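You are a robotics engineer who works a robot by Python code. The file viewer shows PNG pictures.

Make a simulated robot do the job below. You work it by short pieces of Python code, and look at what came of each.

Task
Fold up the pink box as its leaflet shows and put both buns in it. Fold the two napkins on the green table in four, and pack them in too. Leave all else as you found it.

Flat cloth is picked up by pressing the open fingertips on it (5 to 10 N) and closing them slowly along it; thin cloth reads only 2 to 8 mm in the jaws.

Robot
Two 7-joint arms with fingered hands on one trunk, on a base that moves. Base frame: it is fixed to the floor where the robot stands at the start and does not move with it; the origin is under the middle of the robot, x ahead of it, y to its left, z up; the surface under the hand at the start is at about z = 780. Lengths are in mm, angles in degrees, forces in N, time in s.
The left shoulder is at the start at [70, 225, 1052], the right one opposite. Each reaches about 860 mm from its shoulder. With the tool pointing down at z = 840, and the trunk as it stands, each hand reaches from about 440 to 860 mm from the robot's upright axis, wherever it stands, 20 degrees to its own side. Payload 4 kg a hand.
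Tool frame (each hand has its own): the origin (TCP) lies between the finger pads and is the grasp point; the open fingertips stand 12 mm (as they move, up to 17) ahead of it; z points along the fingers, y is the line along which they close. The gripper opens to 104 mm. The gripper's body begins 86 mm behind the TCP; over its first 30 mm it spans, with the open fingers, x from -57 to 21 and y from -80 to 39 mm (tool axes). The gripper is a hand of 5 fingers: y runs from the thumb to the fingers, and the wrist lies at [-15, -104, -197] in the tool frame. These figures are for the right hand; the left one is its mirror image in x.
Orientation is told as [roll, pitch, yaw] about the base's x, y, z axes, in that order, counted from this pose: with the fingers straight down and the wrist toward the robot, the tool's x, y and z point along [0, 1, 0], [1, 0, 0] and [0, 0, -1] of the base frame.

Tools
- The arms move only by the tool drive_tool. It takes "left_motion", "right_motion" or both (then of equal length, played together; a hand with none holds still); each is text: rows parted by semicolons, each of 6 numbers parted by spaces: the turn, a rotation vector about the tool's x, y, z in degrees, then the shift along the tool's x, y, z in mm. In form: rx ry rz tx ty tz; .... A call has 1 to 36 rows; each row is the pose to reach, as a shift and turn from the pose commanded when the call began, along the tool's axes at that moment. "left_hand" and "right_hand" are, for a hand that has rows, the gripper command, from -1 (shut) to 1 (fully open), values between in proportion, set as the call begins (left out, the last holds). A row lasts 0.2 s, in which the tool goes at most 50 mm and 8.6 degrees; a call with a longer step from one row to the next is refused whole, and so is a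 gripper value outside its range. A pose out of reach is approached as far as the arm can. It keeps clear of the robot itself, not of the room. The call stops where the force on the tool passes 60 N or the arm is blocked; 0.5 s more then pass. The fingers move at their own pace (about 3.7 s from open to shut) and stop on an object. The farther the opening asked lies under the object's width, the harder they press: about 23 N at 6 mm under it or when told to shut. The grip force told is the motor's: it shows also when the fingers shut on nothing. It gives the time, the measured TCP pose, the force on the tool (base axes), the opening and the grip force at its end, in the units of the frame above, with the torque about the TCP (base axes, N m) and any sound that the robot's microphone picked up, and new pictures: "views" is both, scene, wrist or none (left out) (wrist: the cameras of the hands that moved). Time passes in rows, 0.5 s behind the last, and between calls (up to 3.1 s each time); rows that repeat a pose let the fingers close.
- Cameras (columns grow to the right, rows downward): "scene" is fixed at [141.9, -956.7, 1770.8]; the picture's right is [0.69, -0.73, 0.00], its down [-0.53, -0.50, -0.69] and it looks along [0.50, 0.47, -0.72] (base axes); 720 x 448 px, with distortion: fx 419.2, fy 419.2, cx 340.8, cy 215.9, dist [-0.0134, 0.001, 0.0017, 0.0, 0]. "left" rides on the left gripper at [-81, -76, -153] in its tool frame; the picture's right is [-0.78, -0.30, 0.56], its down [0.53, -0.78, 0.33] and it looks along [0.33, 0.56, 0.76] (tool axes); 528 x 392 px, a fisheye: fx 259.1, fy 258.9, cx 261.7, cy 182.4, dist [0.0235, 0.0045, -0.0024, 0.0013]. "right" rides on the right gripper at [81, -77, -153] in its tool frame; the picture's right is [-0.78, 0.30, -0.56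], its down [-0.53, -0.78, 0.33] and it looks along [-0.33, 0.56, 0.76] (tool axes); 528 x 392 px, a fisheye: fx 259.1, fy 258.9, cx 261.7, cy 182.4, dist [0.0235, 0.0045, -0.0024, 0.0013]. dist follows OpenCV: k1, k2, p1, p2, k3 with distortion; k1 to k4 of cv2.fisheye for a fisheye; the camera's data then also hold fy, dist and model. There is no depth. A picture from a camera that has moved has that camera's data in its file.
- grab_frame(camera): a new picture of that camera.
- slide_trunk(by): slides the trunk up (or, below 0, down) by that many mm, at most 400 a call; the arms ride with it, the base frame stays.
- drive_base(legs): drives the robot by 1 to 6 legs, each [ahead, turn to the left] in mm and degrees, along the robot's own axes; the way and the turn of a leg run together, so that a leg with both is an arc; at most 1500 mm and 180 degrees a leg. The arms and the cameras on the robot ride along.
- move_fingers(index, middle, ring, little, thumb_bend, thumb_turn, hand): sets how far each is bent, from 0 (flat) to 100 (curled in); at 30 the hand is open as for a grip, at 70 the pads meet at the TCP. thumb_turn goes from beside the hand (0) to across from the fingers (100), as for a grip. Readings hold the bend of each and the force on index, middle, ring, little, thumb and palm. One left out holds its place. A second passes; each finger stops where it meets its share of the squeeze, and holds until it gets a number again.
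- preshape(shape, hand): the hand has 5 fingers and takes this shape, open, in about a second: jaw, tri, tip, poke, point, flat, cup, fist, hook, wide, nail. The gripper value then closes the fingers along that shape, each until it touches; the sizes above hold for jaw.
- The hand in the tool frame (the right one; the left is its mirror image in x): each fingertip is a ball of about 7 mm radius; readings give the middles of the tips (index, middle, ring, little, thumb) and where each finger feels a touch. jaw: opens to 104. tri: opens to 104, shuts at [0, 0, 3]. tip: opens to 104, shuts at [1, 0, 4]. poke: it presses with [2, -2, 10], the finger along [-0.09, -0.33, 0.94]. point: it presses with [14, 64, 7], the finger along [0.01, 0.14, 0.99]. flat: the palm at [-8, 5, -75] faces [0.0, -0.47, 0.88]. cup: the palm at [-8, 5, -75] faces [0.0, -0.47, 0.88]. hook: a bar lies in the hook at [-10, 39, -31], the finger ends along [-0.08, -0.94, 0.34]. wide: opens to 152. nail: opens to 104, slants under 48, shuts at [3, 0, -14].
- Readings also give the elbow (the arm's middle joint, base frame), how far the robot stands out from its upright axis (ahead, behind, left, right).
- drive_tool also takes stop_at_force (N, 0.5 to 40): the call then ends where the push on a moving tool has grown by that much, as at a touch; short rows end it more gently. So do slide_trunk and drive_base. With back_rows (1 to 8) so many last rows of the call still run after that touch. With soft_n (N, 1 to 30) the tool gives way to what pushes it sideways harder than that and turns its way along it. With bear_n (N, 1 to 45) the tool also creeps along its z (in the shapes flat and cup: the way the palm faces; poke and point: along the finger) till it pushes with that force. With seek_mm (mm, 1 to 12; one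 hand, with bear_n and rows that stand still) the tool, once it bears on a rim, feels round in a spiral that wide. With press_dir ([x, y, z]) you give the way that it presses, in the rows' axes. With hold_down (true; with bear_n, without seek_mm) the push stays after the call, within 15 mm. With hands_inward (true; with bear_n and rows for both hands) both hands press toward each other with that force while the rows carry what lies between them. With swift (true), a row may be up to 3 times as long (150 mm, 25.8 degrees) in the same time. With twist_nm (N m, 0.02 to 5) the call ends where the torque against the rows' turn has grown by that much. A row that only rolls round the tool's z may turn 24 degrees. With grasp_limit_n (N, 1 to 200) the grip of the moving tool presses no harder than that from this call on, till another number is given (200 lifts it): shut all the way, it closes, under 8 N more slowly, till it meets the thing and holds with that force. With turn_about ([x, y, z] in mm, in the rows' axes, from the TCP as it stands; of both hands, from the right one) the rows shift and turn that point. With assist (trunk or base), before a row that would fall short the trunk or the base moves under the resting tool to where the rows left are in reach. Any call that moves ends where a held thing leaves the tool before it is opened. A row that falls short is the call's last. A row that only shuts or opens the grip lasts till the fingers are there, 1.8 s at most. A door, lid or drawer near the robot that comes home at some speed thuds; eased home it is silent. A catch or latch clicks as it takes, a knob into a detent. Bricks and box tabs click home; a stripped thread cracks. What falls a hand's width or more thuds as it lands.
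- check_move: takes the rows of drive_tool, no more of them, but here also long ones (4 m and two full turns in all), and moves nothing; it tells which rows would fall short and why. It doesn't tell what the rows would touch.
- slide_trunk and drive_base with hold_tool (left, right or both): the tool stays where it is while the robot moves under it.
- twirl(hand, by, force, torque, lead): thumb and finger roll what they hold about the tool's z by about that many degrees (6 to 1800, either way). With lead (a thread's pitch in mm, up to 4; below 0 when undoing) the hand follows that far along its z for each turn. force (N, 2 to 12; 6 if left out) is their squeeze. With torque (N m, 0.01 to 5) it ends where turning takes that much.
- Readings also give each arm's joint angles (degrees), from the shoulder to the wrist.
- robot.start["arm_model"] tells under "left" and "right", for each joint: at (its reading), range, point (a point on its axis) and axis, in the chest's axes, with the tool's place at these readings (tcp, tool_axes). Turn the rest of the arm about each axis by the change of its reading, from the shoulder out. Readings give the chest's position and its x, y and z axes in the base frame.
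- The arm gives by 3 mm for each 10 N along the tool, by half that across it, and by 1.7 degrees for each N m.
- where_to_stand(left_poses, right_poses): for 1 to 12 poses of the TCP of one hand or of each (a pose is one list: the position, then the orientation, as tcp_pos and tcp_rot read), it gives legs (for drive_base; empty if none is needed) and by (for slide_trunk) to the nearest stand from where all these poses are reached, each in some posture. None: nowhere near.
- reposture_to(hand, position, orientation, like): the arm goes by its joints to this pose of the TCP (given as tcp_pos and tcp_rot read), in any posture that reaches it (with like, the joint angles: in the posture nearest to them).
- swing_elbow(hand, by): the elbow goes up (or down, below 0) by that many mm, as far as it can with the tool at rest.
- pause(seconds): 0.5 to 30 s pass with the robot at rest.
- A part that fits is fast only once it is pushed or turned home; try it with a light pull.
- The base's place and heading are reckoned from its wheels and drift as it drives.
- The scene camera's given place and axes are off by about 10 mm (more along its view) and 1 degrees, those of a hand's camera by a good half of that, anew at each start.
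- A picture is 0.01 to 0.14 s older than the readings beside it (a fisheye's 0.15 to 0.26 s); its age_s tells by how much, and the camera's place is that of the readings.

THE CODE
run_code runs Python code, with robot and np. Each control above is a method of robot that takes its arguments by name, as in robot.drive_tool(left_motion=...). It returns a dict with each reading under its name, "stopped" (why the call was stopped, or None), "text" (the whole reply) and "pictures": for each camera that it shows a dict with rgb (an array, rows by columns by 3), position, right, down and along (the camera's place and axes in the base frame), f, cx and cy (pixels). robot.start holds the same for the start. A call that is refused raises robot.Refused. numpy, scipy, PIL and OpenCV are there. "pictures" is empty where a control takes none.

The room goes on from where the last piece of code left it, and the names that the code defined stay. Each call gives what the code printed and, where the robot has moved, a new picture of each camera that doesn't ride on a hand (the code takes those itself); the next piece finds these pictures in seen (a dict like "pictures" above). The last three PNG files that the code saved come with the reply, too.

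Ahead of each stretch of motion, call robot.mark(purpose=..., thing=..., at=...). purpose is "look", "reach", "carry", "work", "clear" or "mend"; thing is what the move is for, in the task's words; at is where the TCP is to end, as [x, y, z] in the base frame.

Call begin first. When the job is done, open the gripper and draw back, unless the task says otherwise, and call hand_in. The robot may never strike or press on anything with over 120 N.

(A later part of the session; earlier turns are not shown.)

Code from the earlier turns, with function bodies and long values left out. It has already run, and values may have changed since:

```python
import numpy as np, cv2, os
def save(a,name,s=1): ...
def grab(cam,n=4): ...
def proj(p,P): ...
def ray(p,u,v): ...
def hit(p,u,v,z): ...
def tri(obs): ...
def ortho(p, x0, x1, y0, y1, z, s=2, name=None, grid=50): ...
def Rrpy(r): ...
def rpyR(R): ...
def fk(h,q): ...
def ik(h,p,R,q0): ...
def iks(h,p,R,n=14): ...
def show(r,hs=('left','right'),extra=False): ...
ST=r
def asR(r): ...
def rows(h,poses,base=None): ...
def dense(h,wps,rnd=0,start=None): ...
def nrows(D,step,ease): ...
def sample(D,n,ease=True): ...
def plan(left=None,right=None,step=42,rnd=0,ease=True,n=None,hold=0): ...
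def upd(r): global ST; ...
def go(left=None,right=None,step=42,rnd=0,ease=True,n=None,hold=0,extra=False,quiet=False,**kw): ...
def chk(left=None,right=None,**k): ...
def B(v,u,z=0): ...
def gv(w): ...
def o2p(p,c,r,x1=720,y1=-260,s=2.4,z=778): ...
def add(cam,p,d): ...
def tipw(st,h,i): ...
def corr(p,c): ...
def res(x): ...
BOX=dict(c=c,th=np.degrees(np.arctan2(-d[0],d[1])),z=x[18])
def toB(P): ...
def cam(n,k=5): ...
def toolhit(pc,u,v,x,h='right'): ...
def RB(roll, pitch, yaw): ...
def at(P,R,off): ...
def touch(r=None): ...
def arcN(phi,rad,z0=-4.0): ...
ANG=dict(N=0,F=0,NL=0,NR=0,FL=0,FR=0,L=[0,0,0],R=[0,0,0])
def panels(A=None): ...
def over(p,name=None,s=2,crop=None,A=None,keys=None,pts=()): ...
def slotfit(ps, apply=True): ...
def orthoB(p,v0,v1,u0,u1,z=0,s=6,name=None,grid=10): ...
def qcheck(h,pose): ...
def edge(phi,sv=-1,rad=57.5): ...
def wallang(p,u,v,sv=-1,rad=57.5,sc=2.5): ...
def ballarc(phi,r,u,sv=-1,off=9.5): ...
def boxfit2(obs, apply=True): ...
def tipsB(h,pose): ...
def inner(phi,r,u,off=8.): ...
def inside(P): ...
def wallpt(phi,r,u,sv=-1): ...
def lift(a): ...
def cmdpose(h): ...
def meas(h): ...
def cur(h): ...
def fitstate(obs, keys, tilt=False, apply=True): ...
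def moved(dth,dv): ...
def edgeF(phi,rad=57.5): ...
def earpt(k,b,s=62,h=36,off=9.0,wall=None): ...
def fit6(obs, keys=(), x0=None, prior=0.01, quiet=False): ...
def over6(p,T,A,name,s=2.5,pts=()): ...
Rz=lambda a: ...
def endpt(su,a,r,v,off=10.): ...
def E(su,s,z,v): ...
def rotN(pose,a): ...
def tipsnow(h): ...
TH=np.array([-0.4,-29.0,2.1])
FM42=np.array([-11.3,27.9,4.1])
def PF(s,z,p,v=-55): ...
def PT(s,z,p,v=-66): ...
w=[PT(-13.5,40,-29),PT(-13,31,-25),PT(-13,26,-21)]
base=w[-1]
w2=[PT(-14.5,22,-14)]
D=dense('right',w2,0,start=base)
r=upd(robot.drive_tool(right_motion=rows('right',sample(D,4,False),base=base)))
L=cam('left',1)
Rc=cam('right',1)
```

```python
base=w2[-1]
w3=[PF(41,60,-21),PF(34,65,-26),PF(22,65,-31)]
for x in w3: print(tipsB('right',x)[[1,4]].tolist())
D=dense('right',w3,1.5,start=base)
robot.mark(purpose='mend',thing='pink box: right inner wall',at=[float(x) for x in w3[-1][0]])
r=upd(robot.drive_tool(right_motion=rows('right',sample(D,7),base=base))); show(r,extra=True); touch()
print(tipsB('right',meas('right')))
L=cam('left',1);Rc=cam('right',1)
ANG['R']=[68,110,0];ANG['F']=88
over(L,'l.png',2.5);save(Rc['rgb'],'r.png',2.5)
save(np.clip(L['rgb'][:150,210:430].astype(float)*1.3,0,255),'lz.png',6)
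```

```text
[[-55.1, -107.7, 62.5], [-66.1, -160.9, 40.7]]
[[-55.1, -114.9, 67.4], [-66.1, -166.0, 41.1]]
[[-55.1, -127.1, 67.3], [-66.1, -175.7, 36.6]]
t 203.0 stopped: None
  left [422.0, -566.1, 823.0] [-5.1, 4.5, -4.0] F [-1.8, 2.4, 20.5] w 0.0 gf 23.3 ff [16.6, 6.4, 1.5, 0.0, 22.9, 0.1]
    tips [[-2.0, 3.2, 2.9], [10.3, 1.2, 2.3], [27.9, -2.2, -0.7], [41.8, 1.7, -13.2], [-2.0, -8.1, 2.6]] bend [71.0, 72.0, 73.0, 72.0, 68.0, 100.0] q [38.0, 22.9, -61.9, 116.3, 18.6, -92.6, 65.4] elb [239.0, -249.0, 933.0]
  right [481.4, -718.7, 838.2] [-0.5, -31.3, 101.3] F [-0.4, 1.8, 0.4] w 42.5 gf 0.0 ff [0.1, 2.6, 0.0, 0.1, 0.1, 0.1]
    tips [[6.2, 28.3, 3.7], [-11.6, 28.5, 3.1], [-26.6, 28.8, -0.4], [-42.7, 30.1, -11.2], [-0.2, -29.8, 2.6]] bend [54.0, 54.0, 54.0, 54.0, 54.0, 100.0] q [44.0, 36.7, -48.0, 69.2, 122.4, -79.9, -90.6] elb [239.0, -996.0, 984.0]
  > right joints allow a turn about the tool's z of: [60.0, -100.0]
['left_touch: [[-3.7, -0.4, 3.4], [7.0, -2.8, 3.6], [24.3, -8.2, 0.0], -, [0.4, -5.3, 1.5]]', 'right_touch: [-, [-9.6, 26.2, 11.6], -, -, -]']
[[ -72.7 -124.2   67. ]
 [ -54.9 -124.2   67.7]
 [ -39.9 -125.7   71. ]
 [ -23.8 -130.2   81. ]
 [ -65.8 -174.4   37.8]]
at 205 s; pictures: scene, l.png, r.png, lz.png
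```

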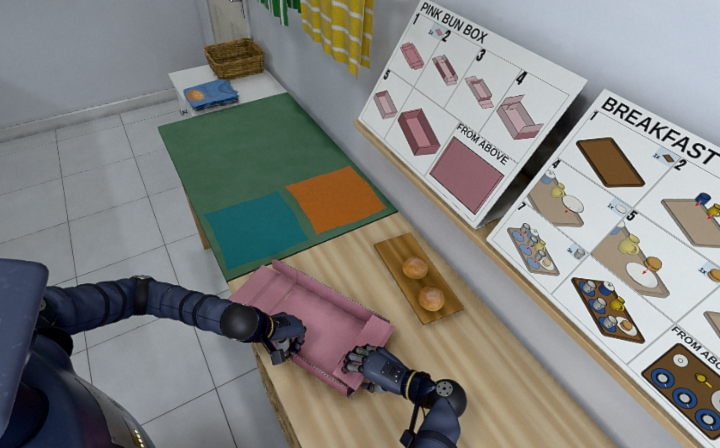

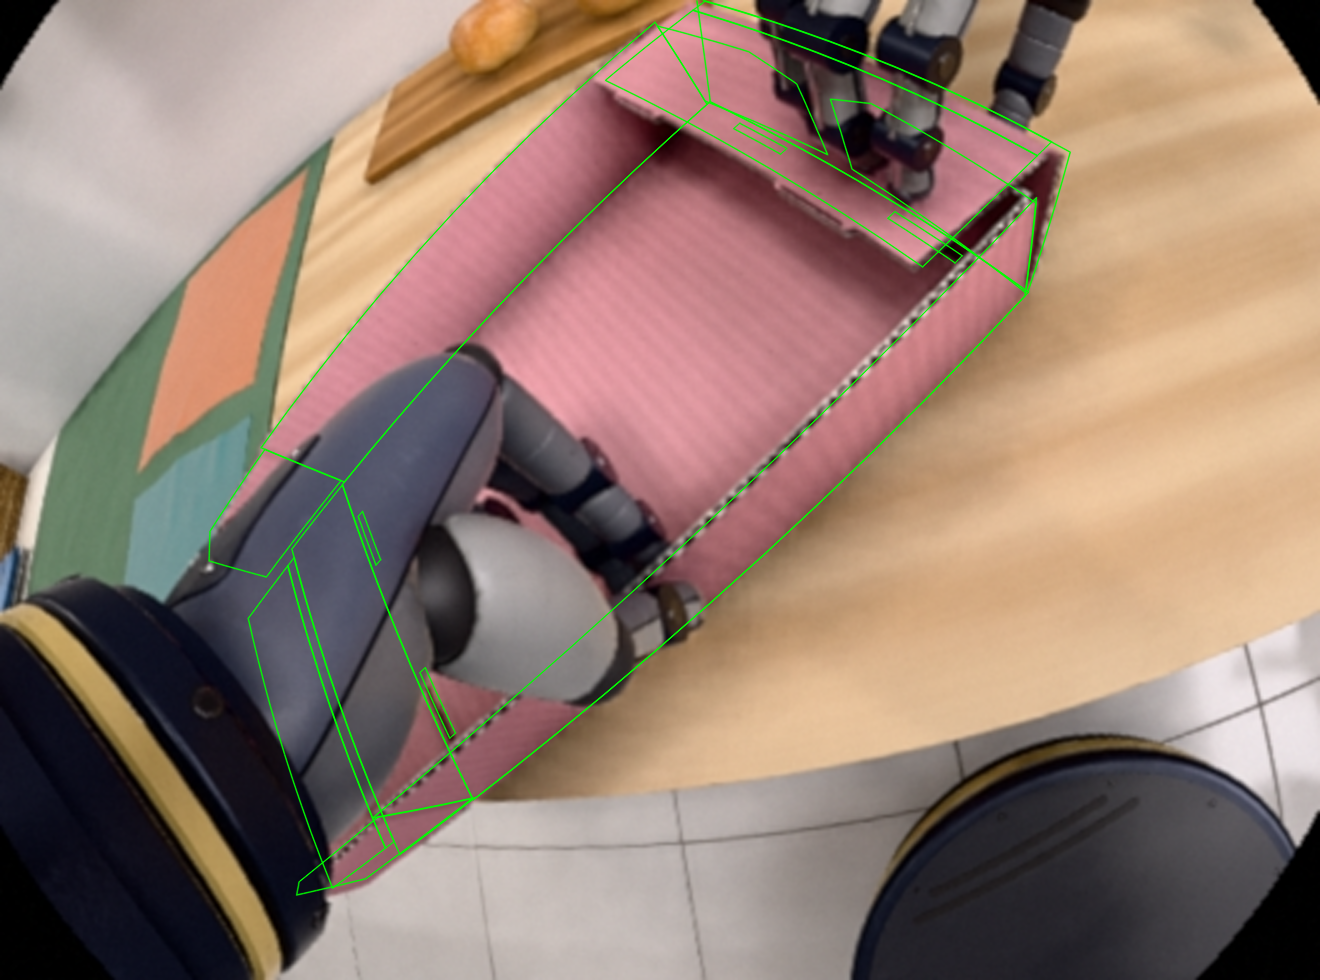

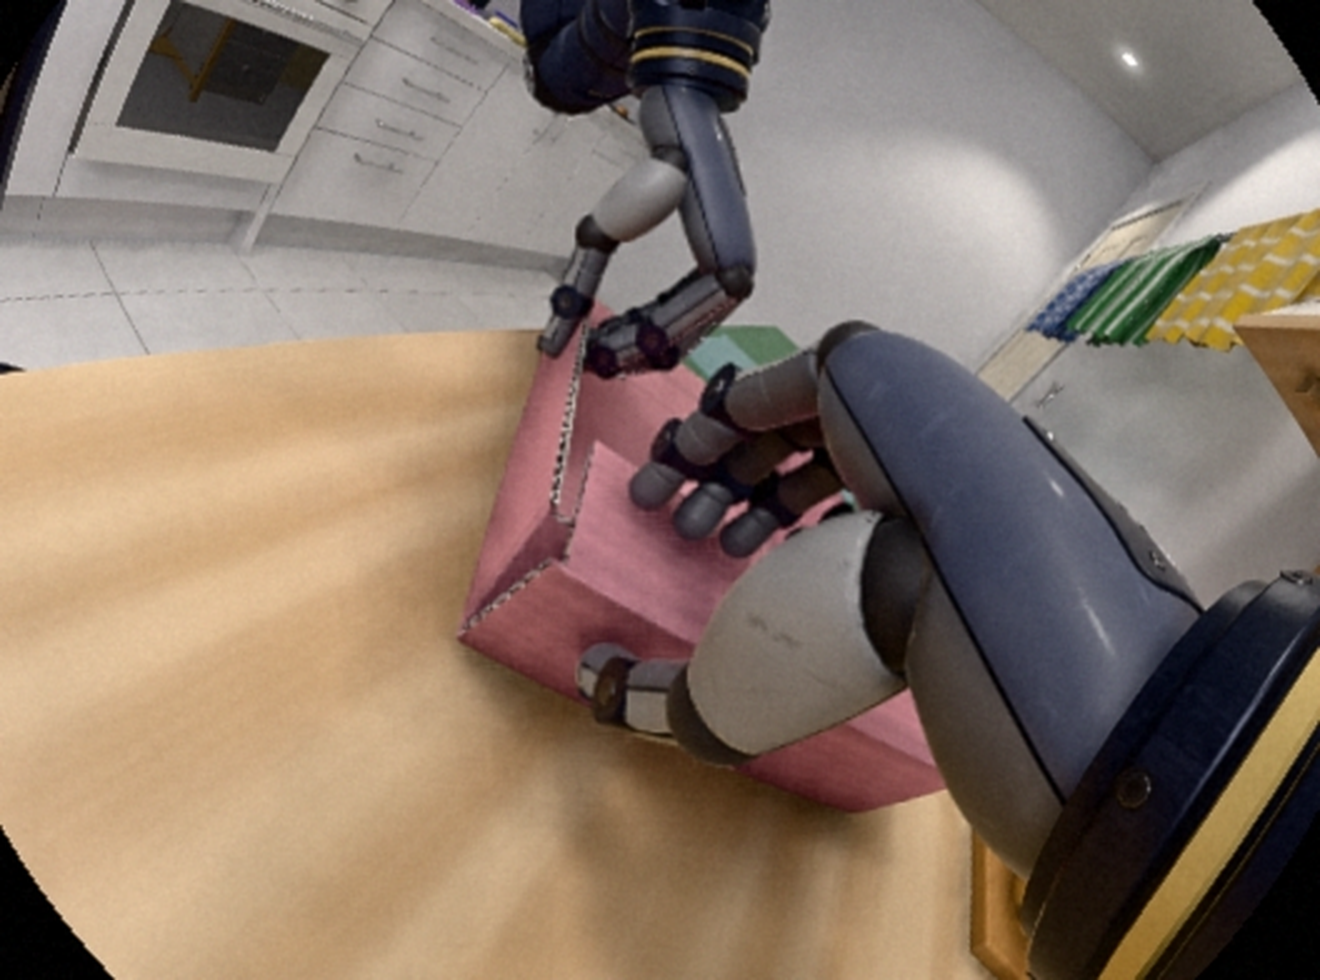

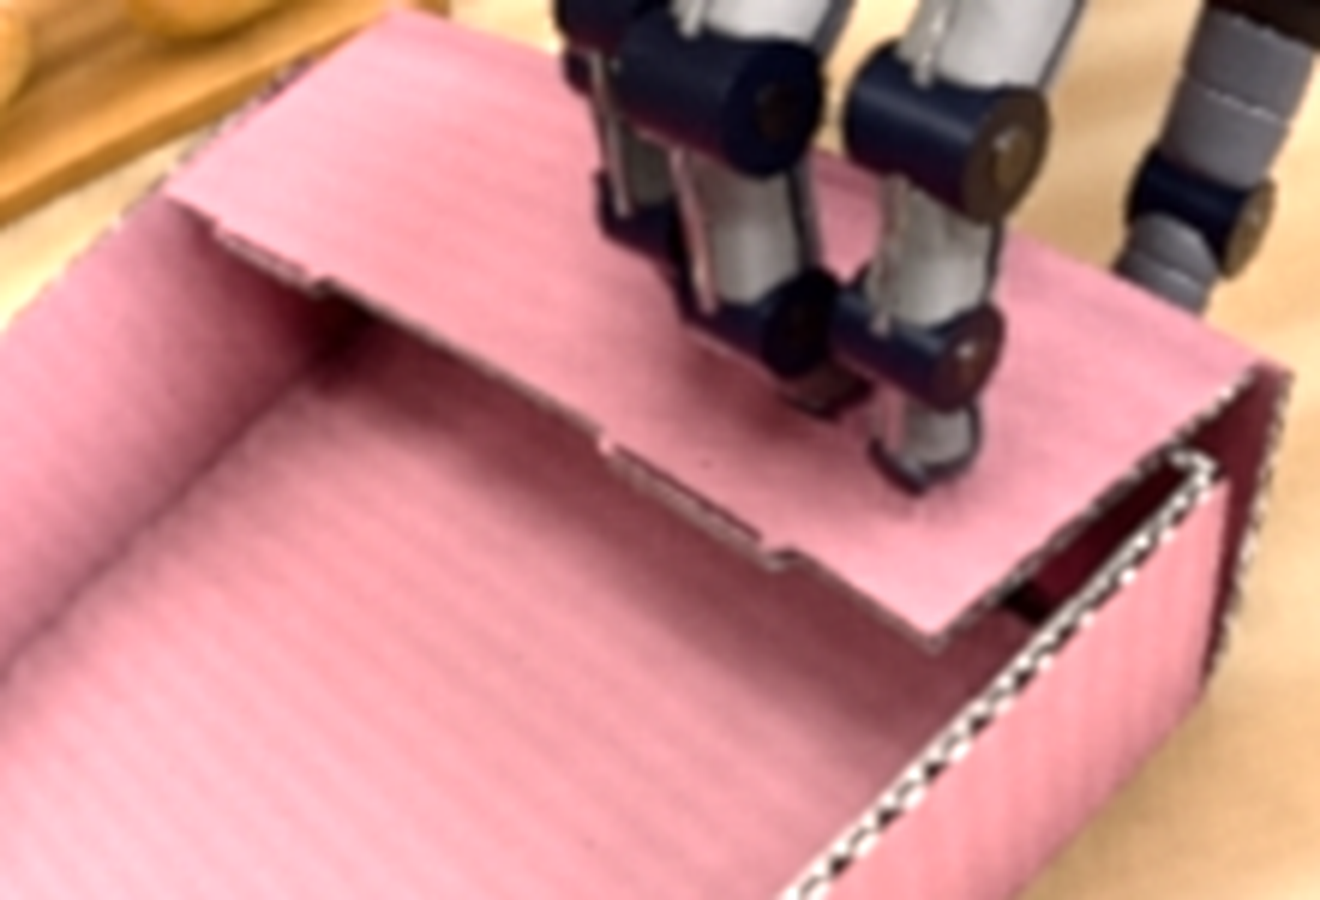

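```python
base=w3[-1]
TH=np.array([-0.2,-29.6,2.6]); FM42=np.array([-11.4,28.2,3.6])
w4=[PT(-29.5,35,-32),PT(-27,33,-29.5),PT(-18.9,33,-25),PT(-15.7,33,-19.5),PT(-13.2,33,-12)]
for x in w4: print(tipsB('right',x)[[1,4]].tolist())
D=dense('right',w4,0.5,start=base)
robot.mark(purpose='work',thing='pink box: roll the right inner wall over',at=[float(x) for x in w4[-1][0]])
r=upd(robot.drive_tool(right_motion=rows('right',sample(D,9,False),base=base))); show(r,extra=True); touch()
print(tipsB('right',meas('right')))
L=cam('left',1);Rc=cam('right',1)
ANG['R']=[84,121,0];ANG['F']=91
over(L,'l.png',2.5);save(Rc['rgb'],'r.png',2.5)
save(np.clip(L['rgb'][:150,210:430].astype(float)*1.3,0,255),'lz.png',6)
```

```text
[[-54.6, -127.5, 65.4], [-66.0, -177.2, 34.9]]
[[-54.6, -123.7, 61.2], [-66.0, -174.7, 32.9]]
[[-54.6, -113.5, 57.1], [-66.0, -166.6, 32.9]]
[[-54.6, -108.3, 51.9], [-66.0, -163.4, 32.9]]
[[-54.6, -103.8, 44.6], [-66.0, -160.9, 33.0]]
t 207.8 stopped: None
  left [424.1, -565.6, 823.2] [-5.1, 4.4, -3.9] F [1.7, 0.0, 21.0] w 0.0 gf 23.2 ff [17.2, 6.6, 2.1, 0.0, 21.6, 0.0]
    tips [[-2.3, 3.6, 2.8], [9.9, 2.0, 1.7], [27.9, -2.2, -0.7], [41.8, 1.7, -13.2], [-2.7, -7.9, 2.5]] bend [71.0, 72.0, 73.0, 72.0, 68.0, 100.0] q [38.1, 22.9, -61.8, 116.1, 18.5, -92.4, 65.3] elb [239.0, -249.0, 933.0]
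  right [478.7, -699.5, 825.8] [-0.1, -12.3, 100.9] F [-0.7, 1.4, 4.4] w 44.2 gf 0.1 ff [1.5, 3.1, 0.1, 0.1, 0.2, 0.2]
    tips [[6.2, 28.3, 3.7], [-11.2, 30.0, 3.8], [-26.6, 28.8, -0.4], [-42.7, 30.1, -11.2], [-0.1, -29.7, 3.0]] bend [54.0, 53.0, 54.0, 54.0, 53.0, 100.0] q [50.3, 37.6, -57.8, 80.4, 106.2, -72.4, -74.6] elb [256.0, -998.0, 1007.0]
  > right joints allow a turn about the tool's z of: [210.0, -120.0]
['left_touch: [[-3.2, -0.1, 3.3], [7.9, -1.9, 3.3], [25.5, -7.6, 0.2], -, [0.7, -4.5, 2.2]]', 'right_touch: [[5.5, 24.7, 8.0], [-12.6, 29.5, 10.7], -, -, -]']
[[ -71.6 -102.5   45.5]
 [ -54.2 -100.7   45.8]
 [ -38.8 -102.8   49.7]
 [ -22.7 -103.8   60.5]
 [ -65.1 -159.3   33.8]]
at 208 s; pictures: scene, l.png, r.png, lz.png
```

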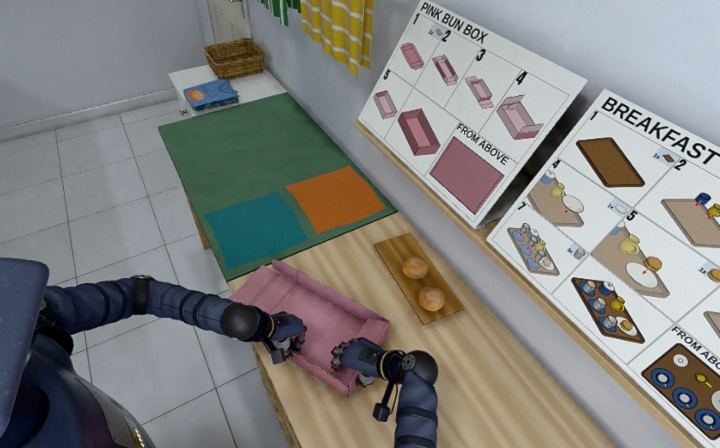

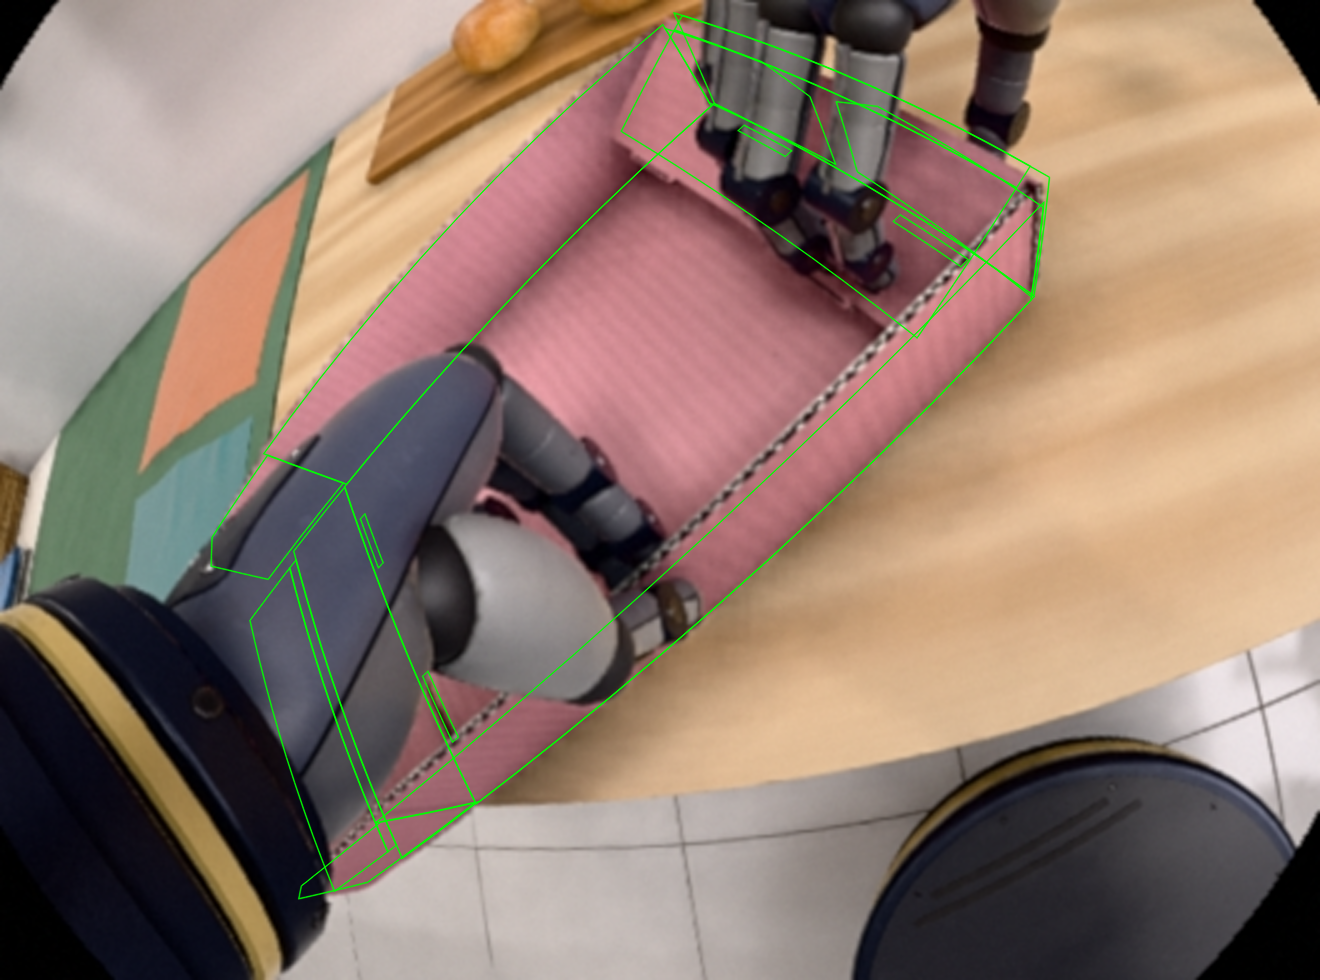

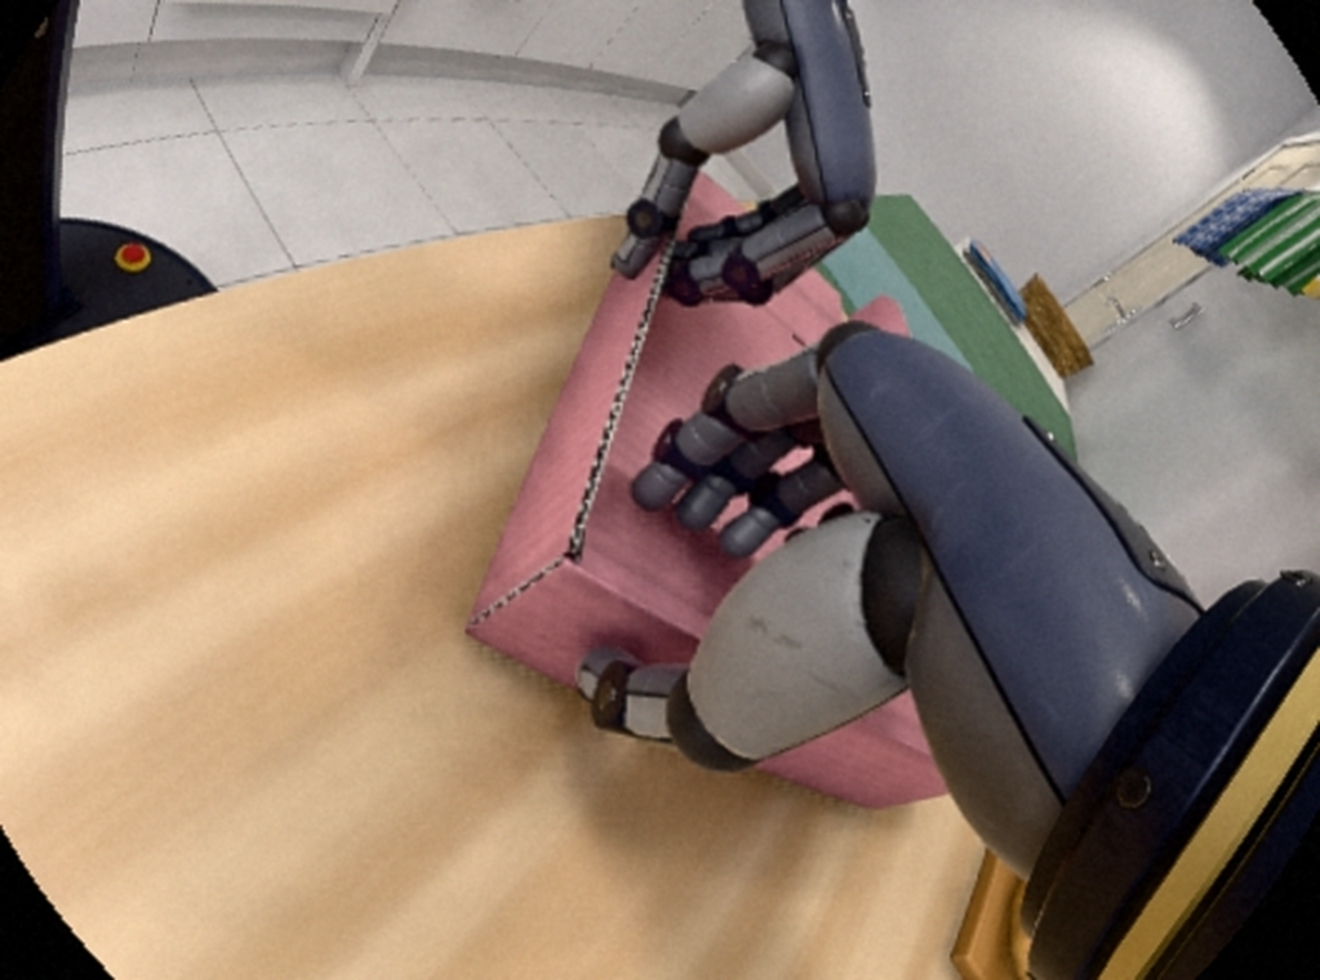

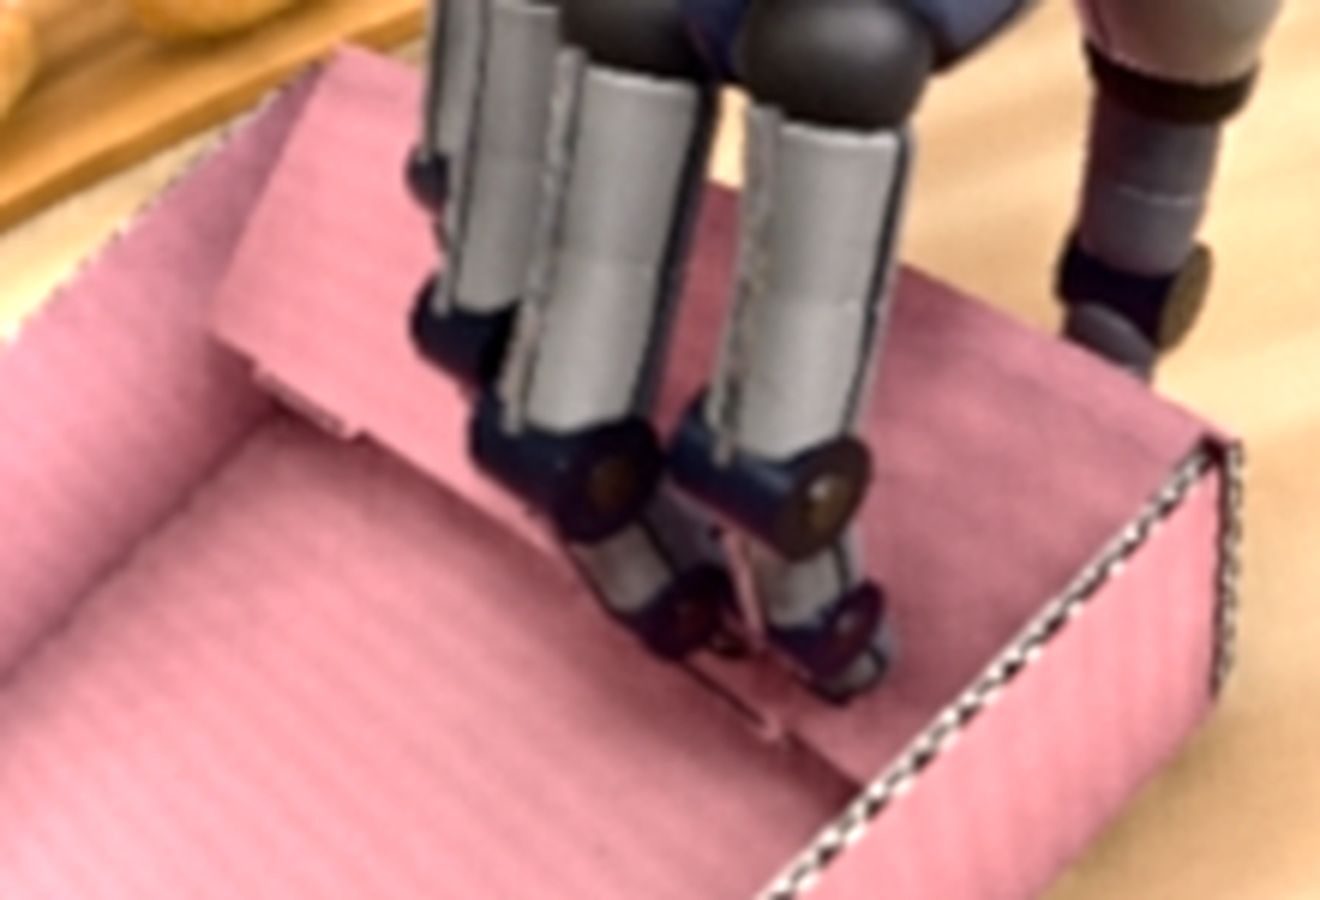

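```python
base=w4[-1]
def PM(s,z,p,v=-66,su=-1): return at(E(su,s,z,v),RB(0,p,-90*su),(0,0,3.2))
print(toB(base[0]+base[1]@np.array([0,0,3.2])))
ps=[PM(13,34,-6),PM(10,30.5,-1.5),PM(7.8,29,0),PM(7.2,28.5,0),PM(7.2,28.5,0)]
r=upd(robot.drive_tool(right_motion=rows('right',ps,base=base),right_hand=gv(23))); show(r,extra=True); touch()
print(tipsB('right',meas('right')))
L=cam('left',1);Rc=cam('right',1)
ANG['R']=[88,100,60];ANG['F']=91;ANG['N']=91
over(L,'l.png',2.5);save(Rc['rgb'],'r.png',2.5)
save(np.clip(L['rgb'][:150,210:430].astype(float)*1.3,0,255),'lz.png',6)
```

```text
[ -66.2        -131.622084     38.56729749]
t 209.0 stopped: None
  left [422.7, -566.0, 823.1] [-5.1, 4.4, -4.0] F [1.5, 1.8, 20.5] w 0.0 gf 23.1 ff [17.0, 6.7, 1.8, 0.0, 22.4, 0.0]
    tips [[-2.3, 3.6, 2.8], [10.1, 0.9, 2.5], [27.9, -2.2, -0.7], [41.8, 1.7, -13.2], [-1.9, -9.0, 2.0]] bend [71.0, 72.0, 73.0, 72.0, 68.0, 100.0] q [38.0, 22.9, -61.9, 116.2, 18.4, -92.5, 65.4] elb [238.0, -249.0, 933.0]
  right [479.9, -706.4, 816.2] [-0.1, -0.3, 101.1] F [-0.5, 4.6, 2.9] w 36.7 gf 4.8 ff [3.6, 0.2, 0.3, 0.0, 0.5, 0.0]
    tips [[5.7, 26.2, 4.3], [-10.9, 27.7, 4.4], [-27.5, 24.2, 0.4], [-42.9, 25.3, -11.1], [0.1, -20.4, 3.1]] bend [55.0, 54.0, 57.0, 58.0, 57.0, 100.0] q [54.4, 36.9, -63.2, 83.8, 95.7, -73.0, -66.1] elb [268.0, -994.0, 1020.0]
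  > right joints allow a turn about the tool's z of: [150.0, -120.0]
['left_touch: [[-3.9, -0.6, 2.8], [7.4, -2.5, 3.4], [24.6, -7.7, 0.3], -, [0.2, -3.6, 1.7]]', 'right_touch: [[6.1, 22.6, 6.6], -, [-27.0, 19.1, 4.3], -, [-0.2, -14.7, 1.9]]']
[[ -71.3 -111.7   29.3]
 [ -54.7 -110.1   29.3]
 [ -38.1 -113.5   33.3]
 [ -22.7 -112.4   44.8]
 [ -65.4 -158.3   30.3]]
at 209 s; pictures: scene, l.png, r.png, lz.png
```

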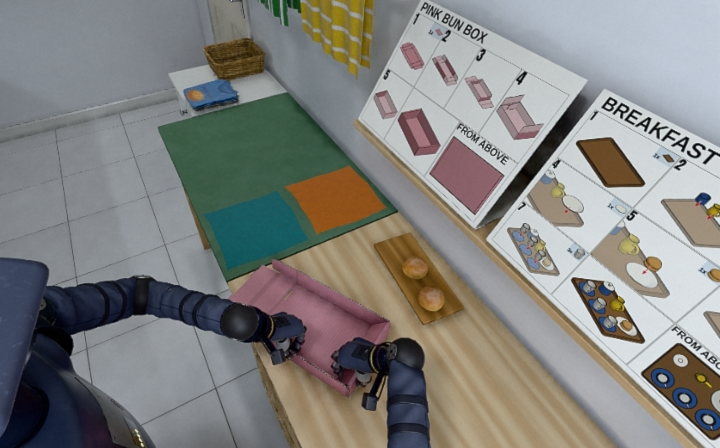

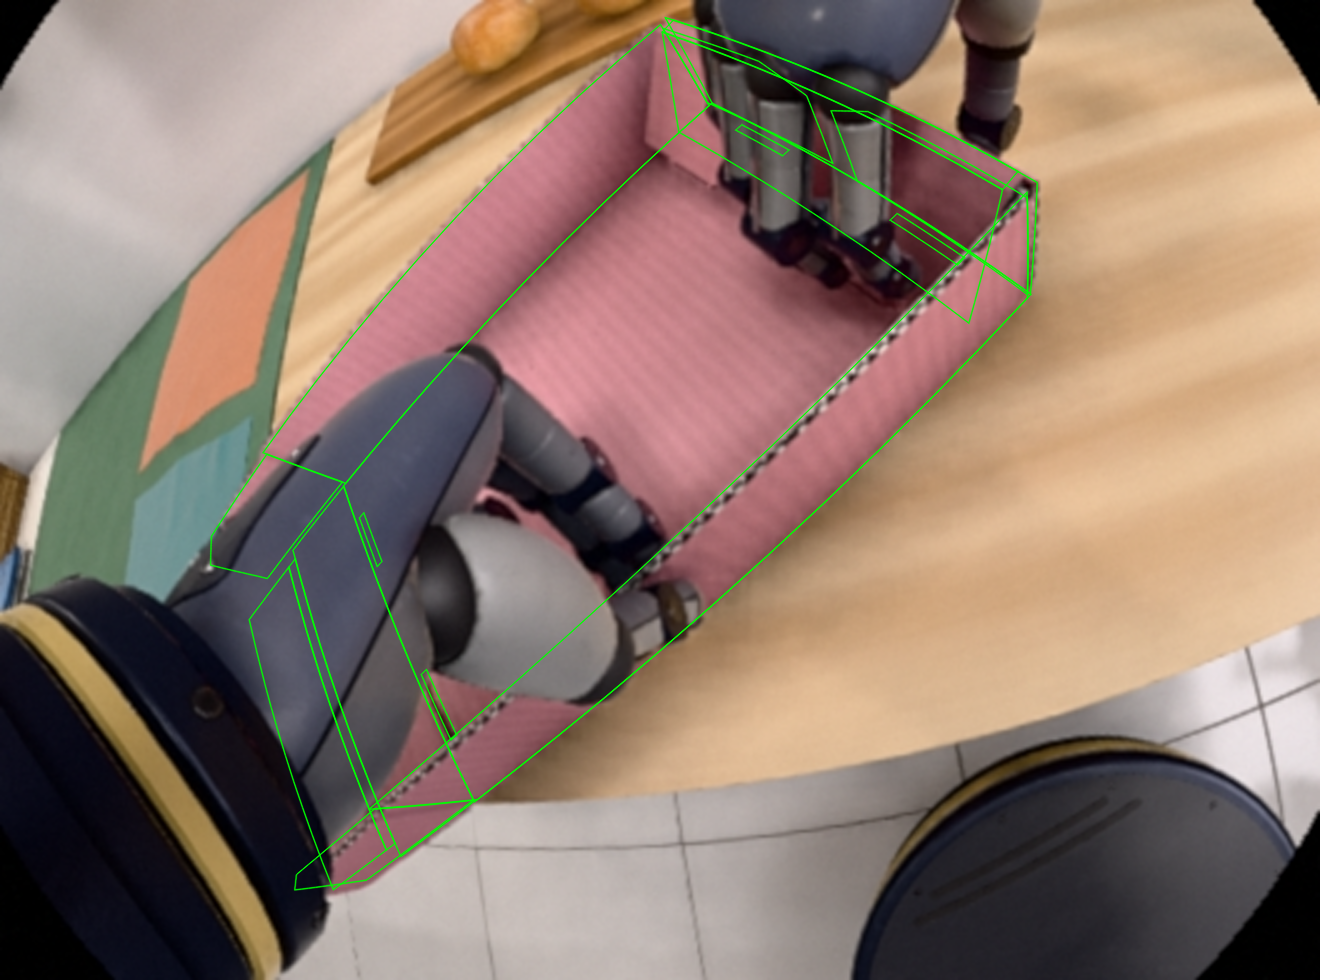

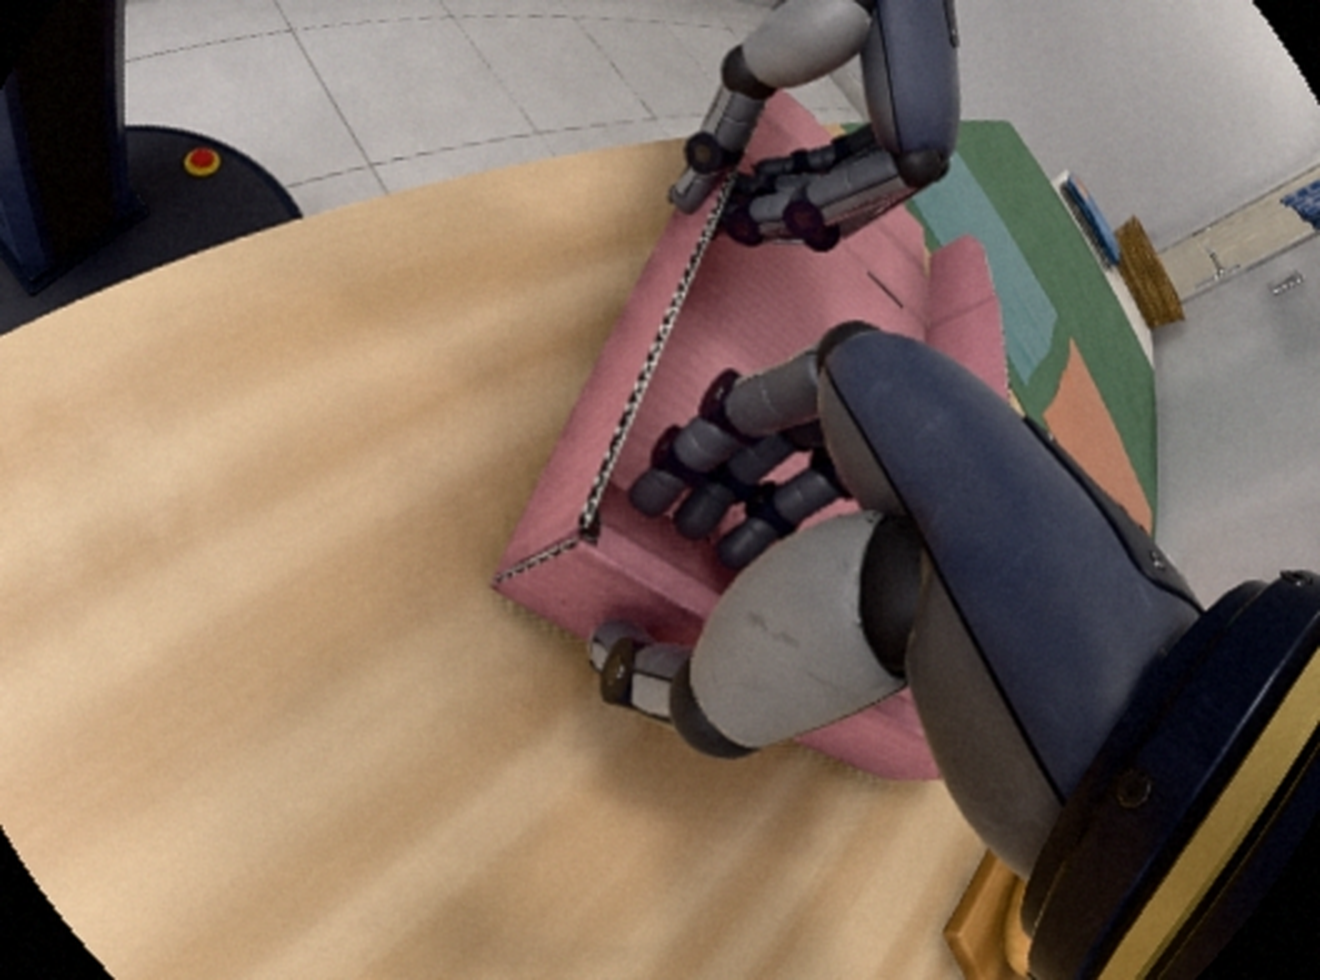

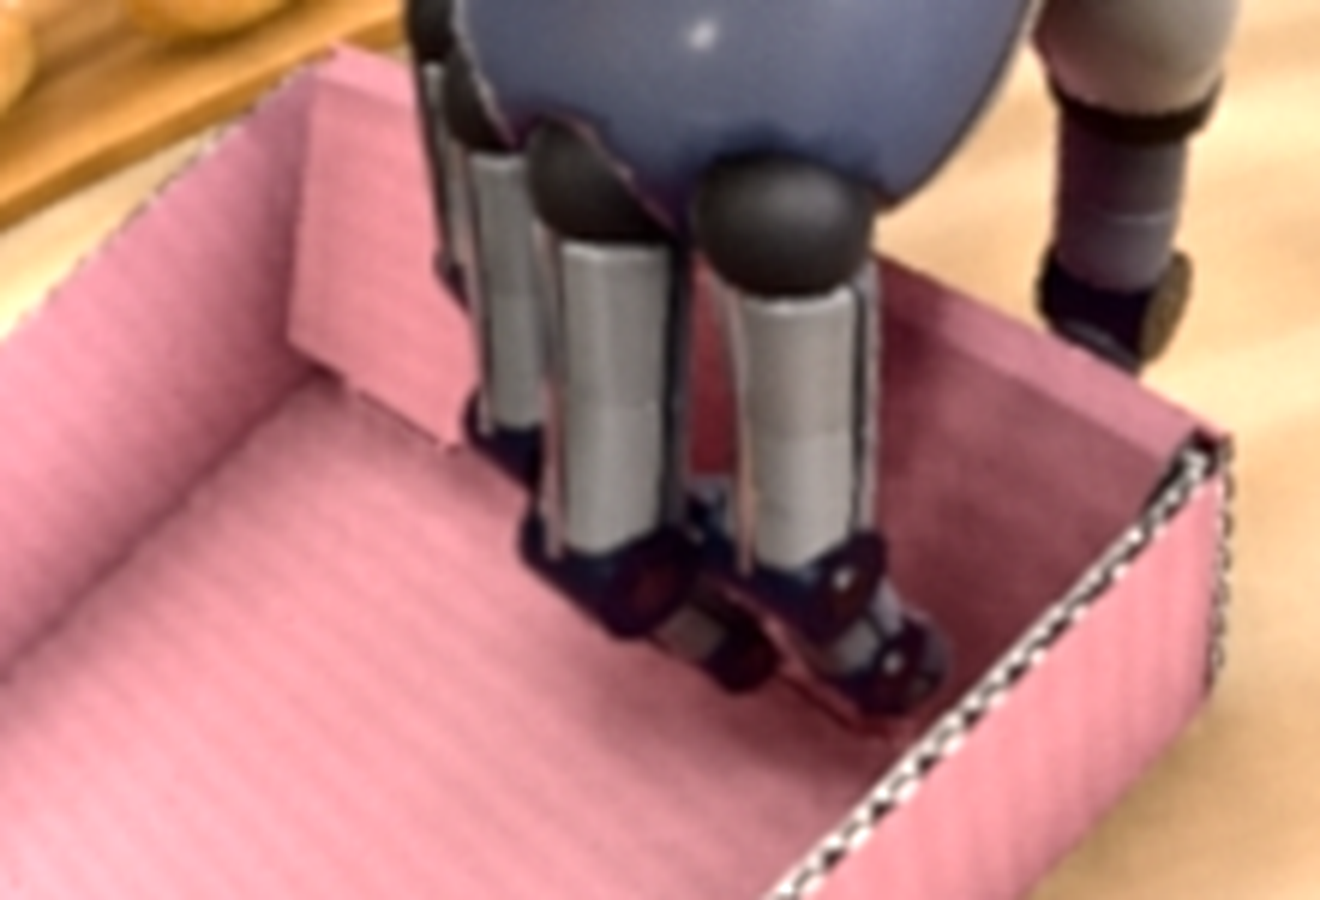

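```python
base=ps[-1]
ps=[PM(s,29,0) for s in (6.5,5.8,5.1,4.4,3.7,3,2.5,2.5,2.5,2.5)]
r=upd(robot.drive_tool(right_motion=rows('right',ps,base=base),right_hand=-1)); show(r,extra=True); touch()
print(tipsB('right',meas('right')))
L=cam('left',1);Rc=cam('right',1)
ANG['R']=[90,90,90];ANG['F']=90;ANG['N']=90
over(L,'l.png',2.5);save(Rc['rgb'],'r.png',2.5)
save(np.clip(L['rgb'][:150,210:430].astype(float)*1.3,0,255),'lz.png',6)
```

```text
t 211.2 stopped: None
  left [422.7, -566.1, 823.1] [-5.1, 4.4, -4.0] F [1.4, 1.2, 20.7] w 0.0 gf 23.1 ff [16.9, 6.6, 1.8, 0.0, 22.5, 0.0]
    tips [[-2.3, 3.6, 2.8], [10.1, 0.9, 2.5], [27.9, -2.2, -0.7], [41.8, 1.7, -13.2], [-1.9, -9.0, 2.0]] bend [71.0, 72.0, 73.0, 72.0, 68.0, 100.0] q [38.0, 22.9, -61.9, 116.2, 18.4, -92.5, 65.4] elb [238.0, -249.0, 933.0]
  right [480.8, -709.5, 814.9] [-0.1, -0.3, 101.2] F [-0.8, 6.6, 0.4] w 33.0 gf 4.8 ff [2.6, 0.9, 0.7, 0.1, 0.3, 0.0]
    tips [[6.3, 24.8, 3.8], [-10.9, 26.2, 4.5], [-27.6, 22.9, -0.1], [-42.7, 23.4, -12.1], [-0.9, -17.7, 1.6]] bend [56.0, 55.0, 58.0, 60.0, 60.0, 100.0] q [54.3, 37.0, -63.1, 83.4, 95.9, -73.3, -66.7] elb [268.0, -995.0, 1020.0]
  > right joints allow a turn about the tool's z of: [150.0, -120.0]
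['left_touch: [[-2.8, -0.4, 2.7], [8.0, -2.2, 3.3], [25.2, -7.4, -0.1], -, [0.6, -4.3, 2.2]]', 'right_touch: [[5.3, 21.0, 7.2], [-10.6, 21.3, 7.7], [-27.2, 18.7, 2.9], -, [0.0, -9.8, 1.5]]']
[[ -71.6 -116.3   28.5]
 [ -54.4 -114.8   27.8]
 [ -37.7 -118.    32.5]
 [ -22.6 -117.4   44.5]
 [ -64.1 -158.8   30.5]]
at 211 s; pictures: scene, l.png, r.png, lz.png
```

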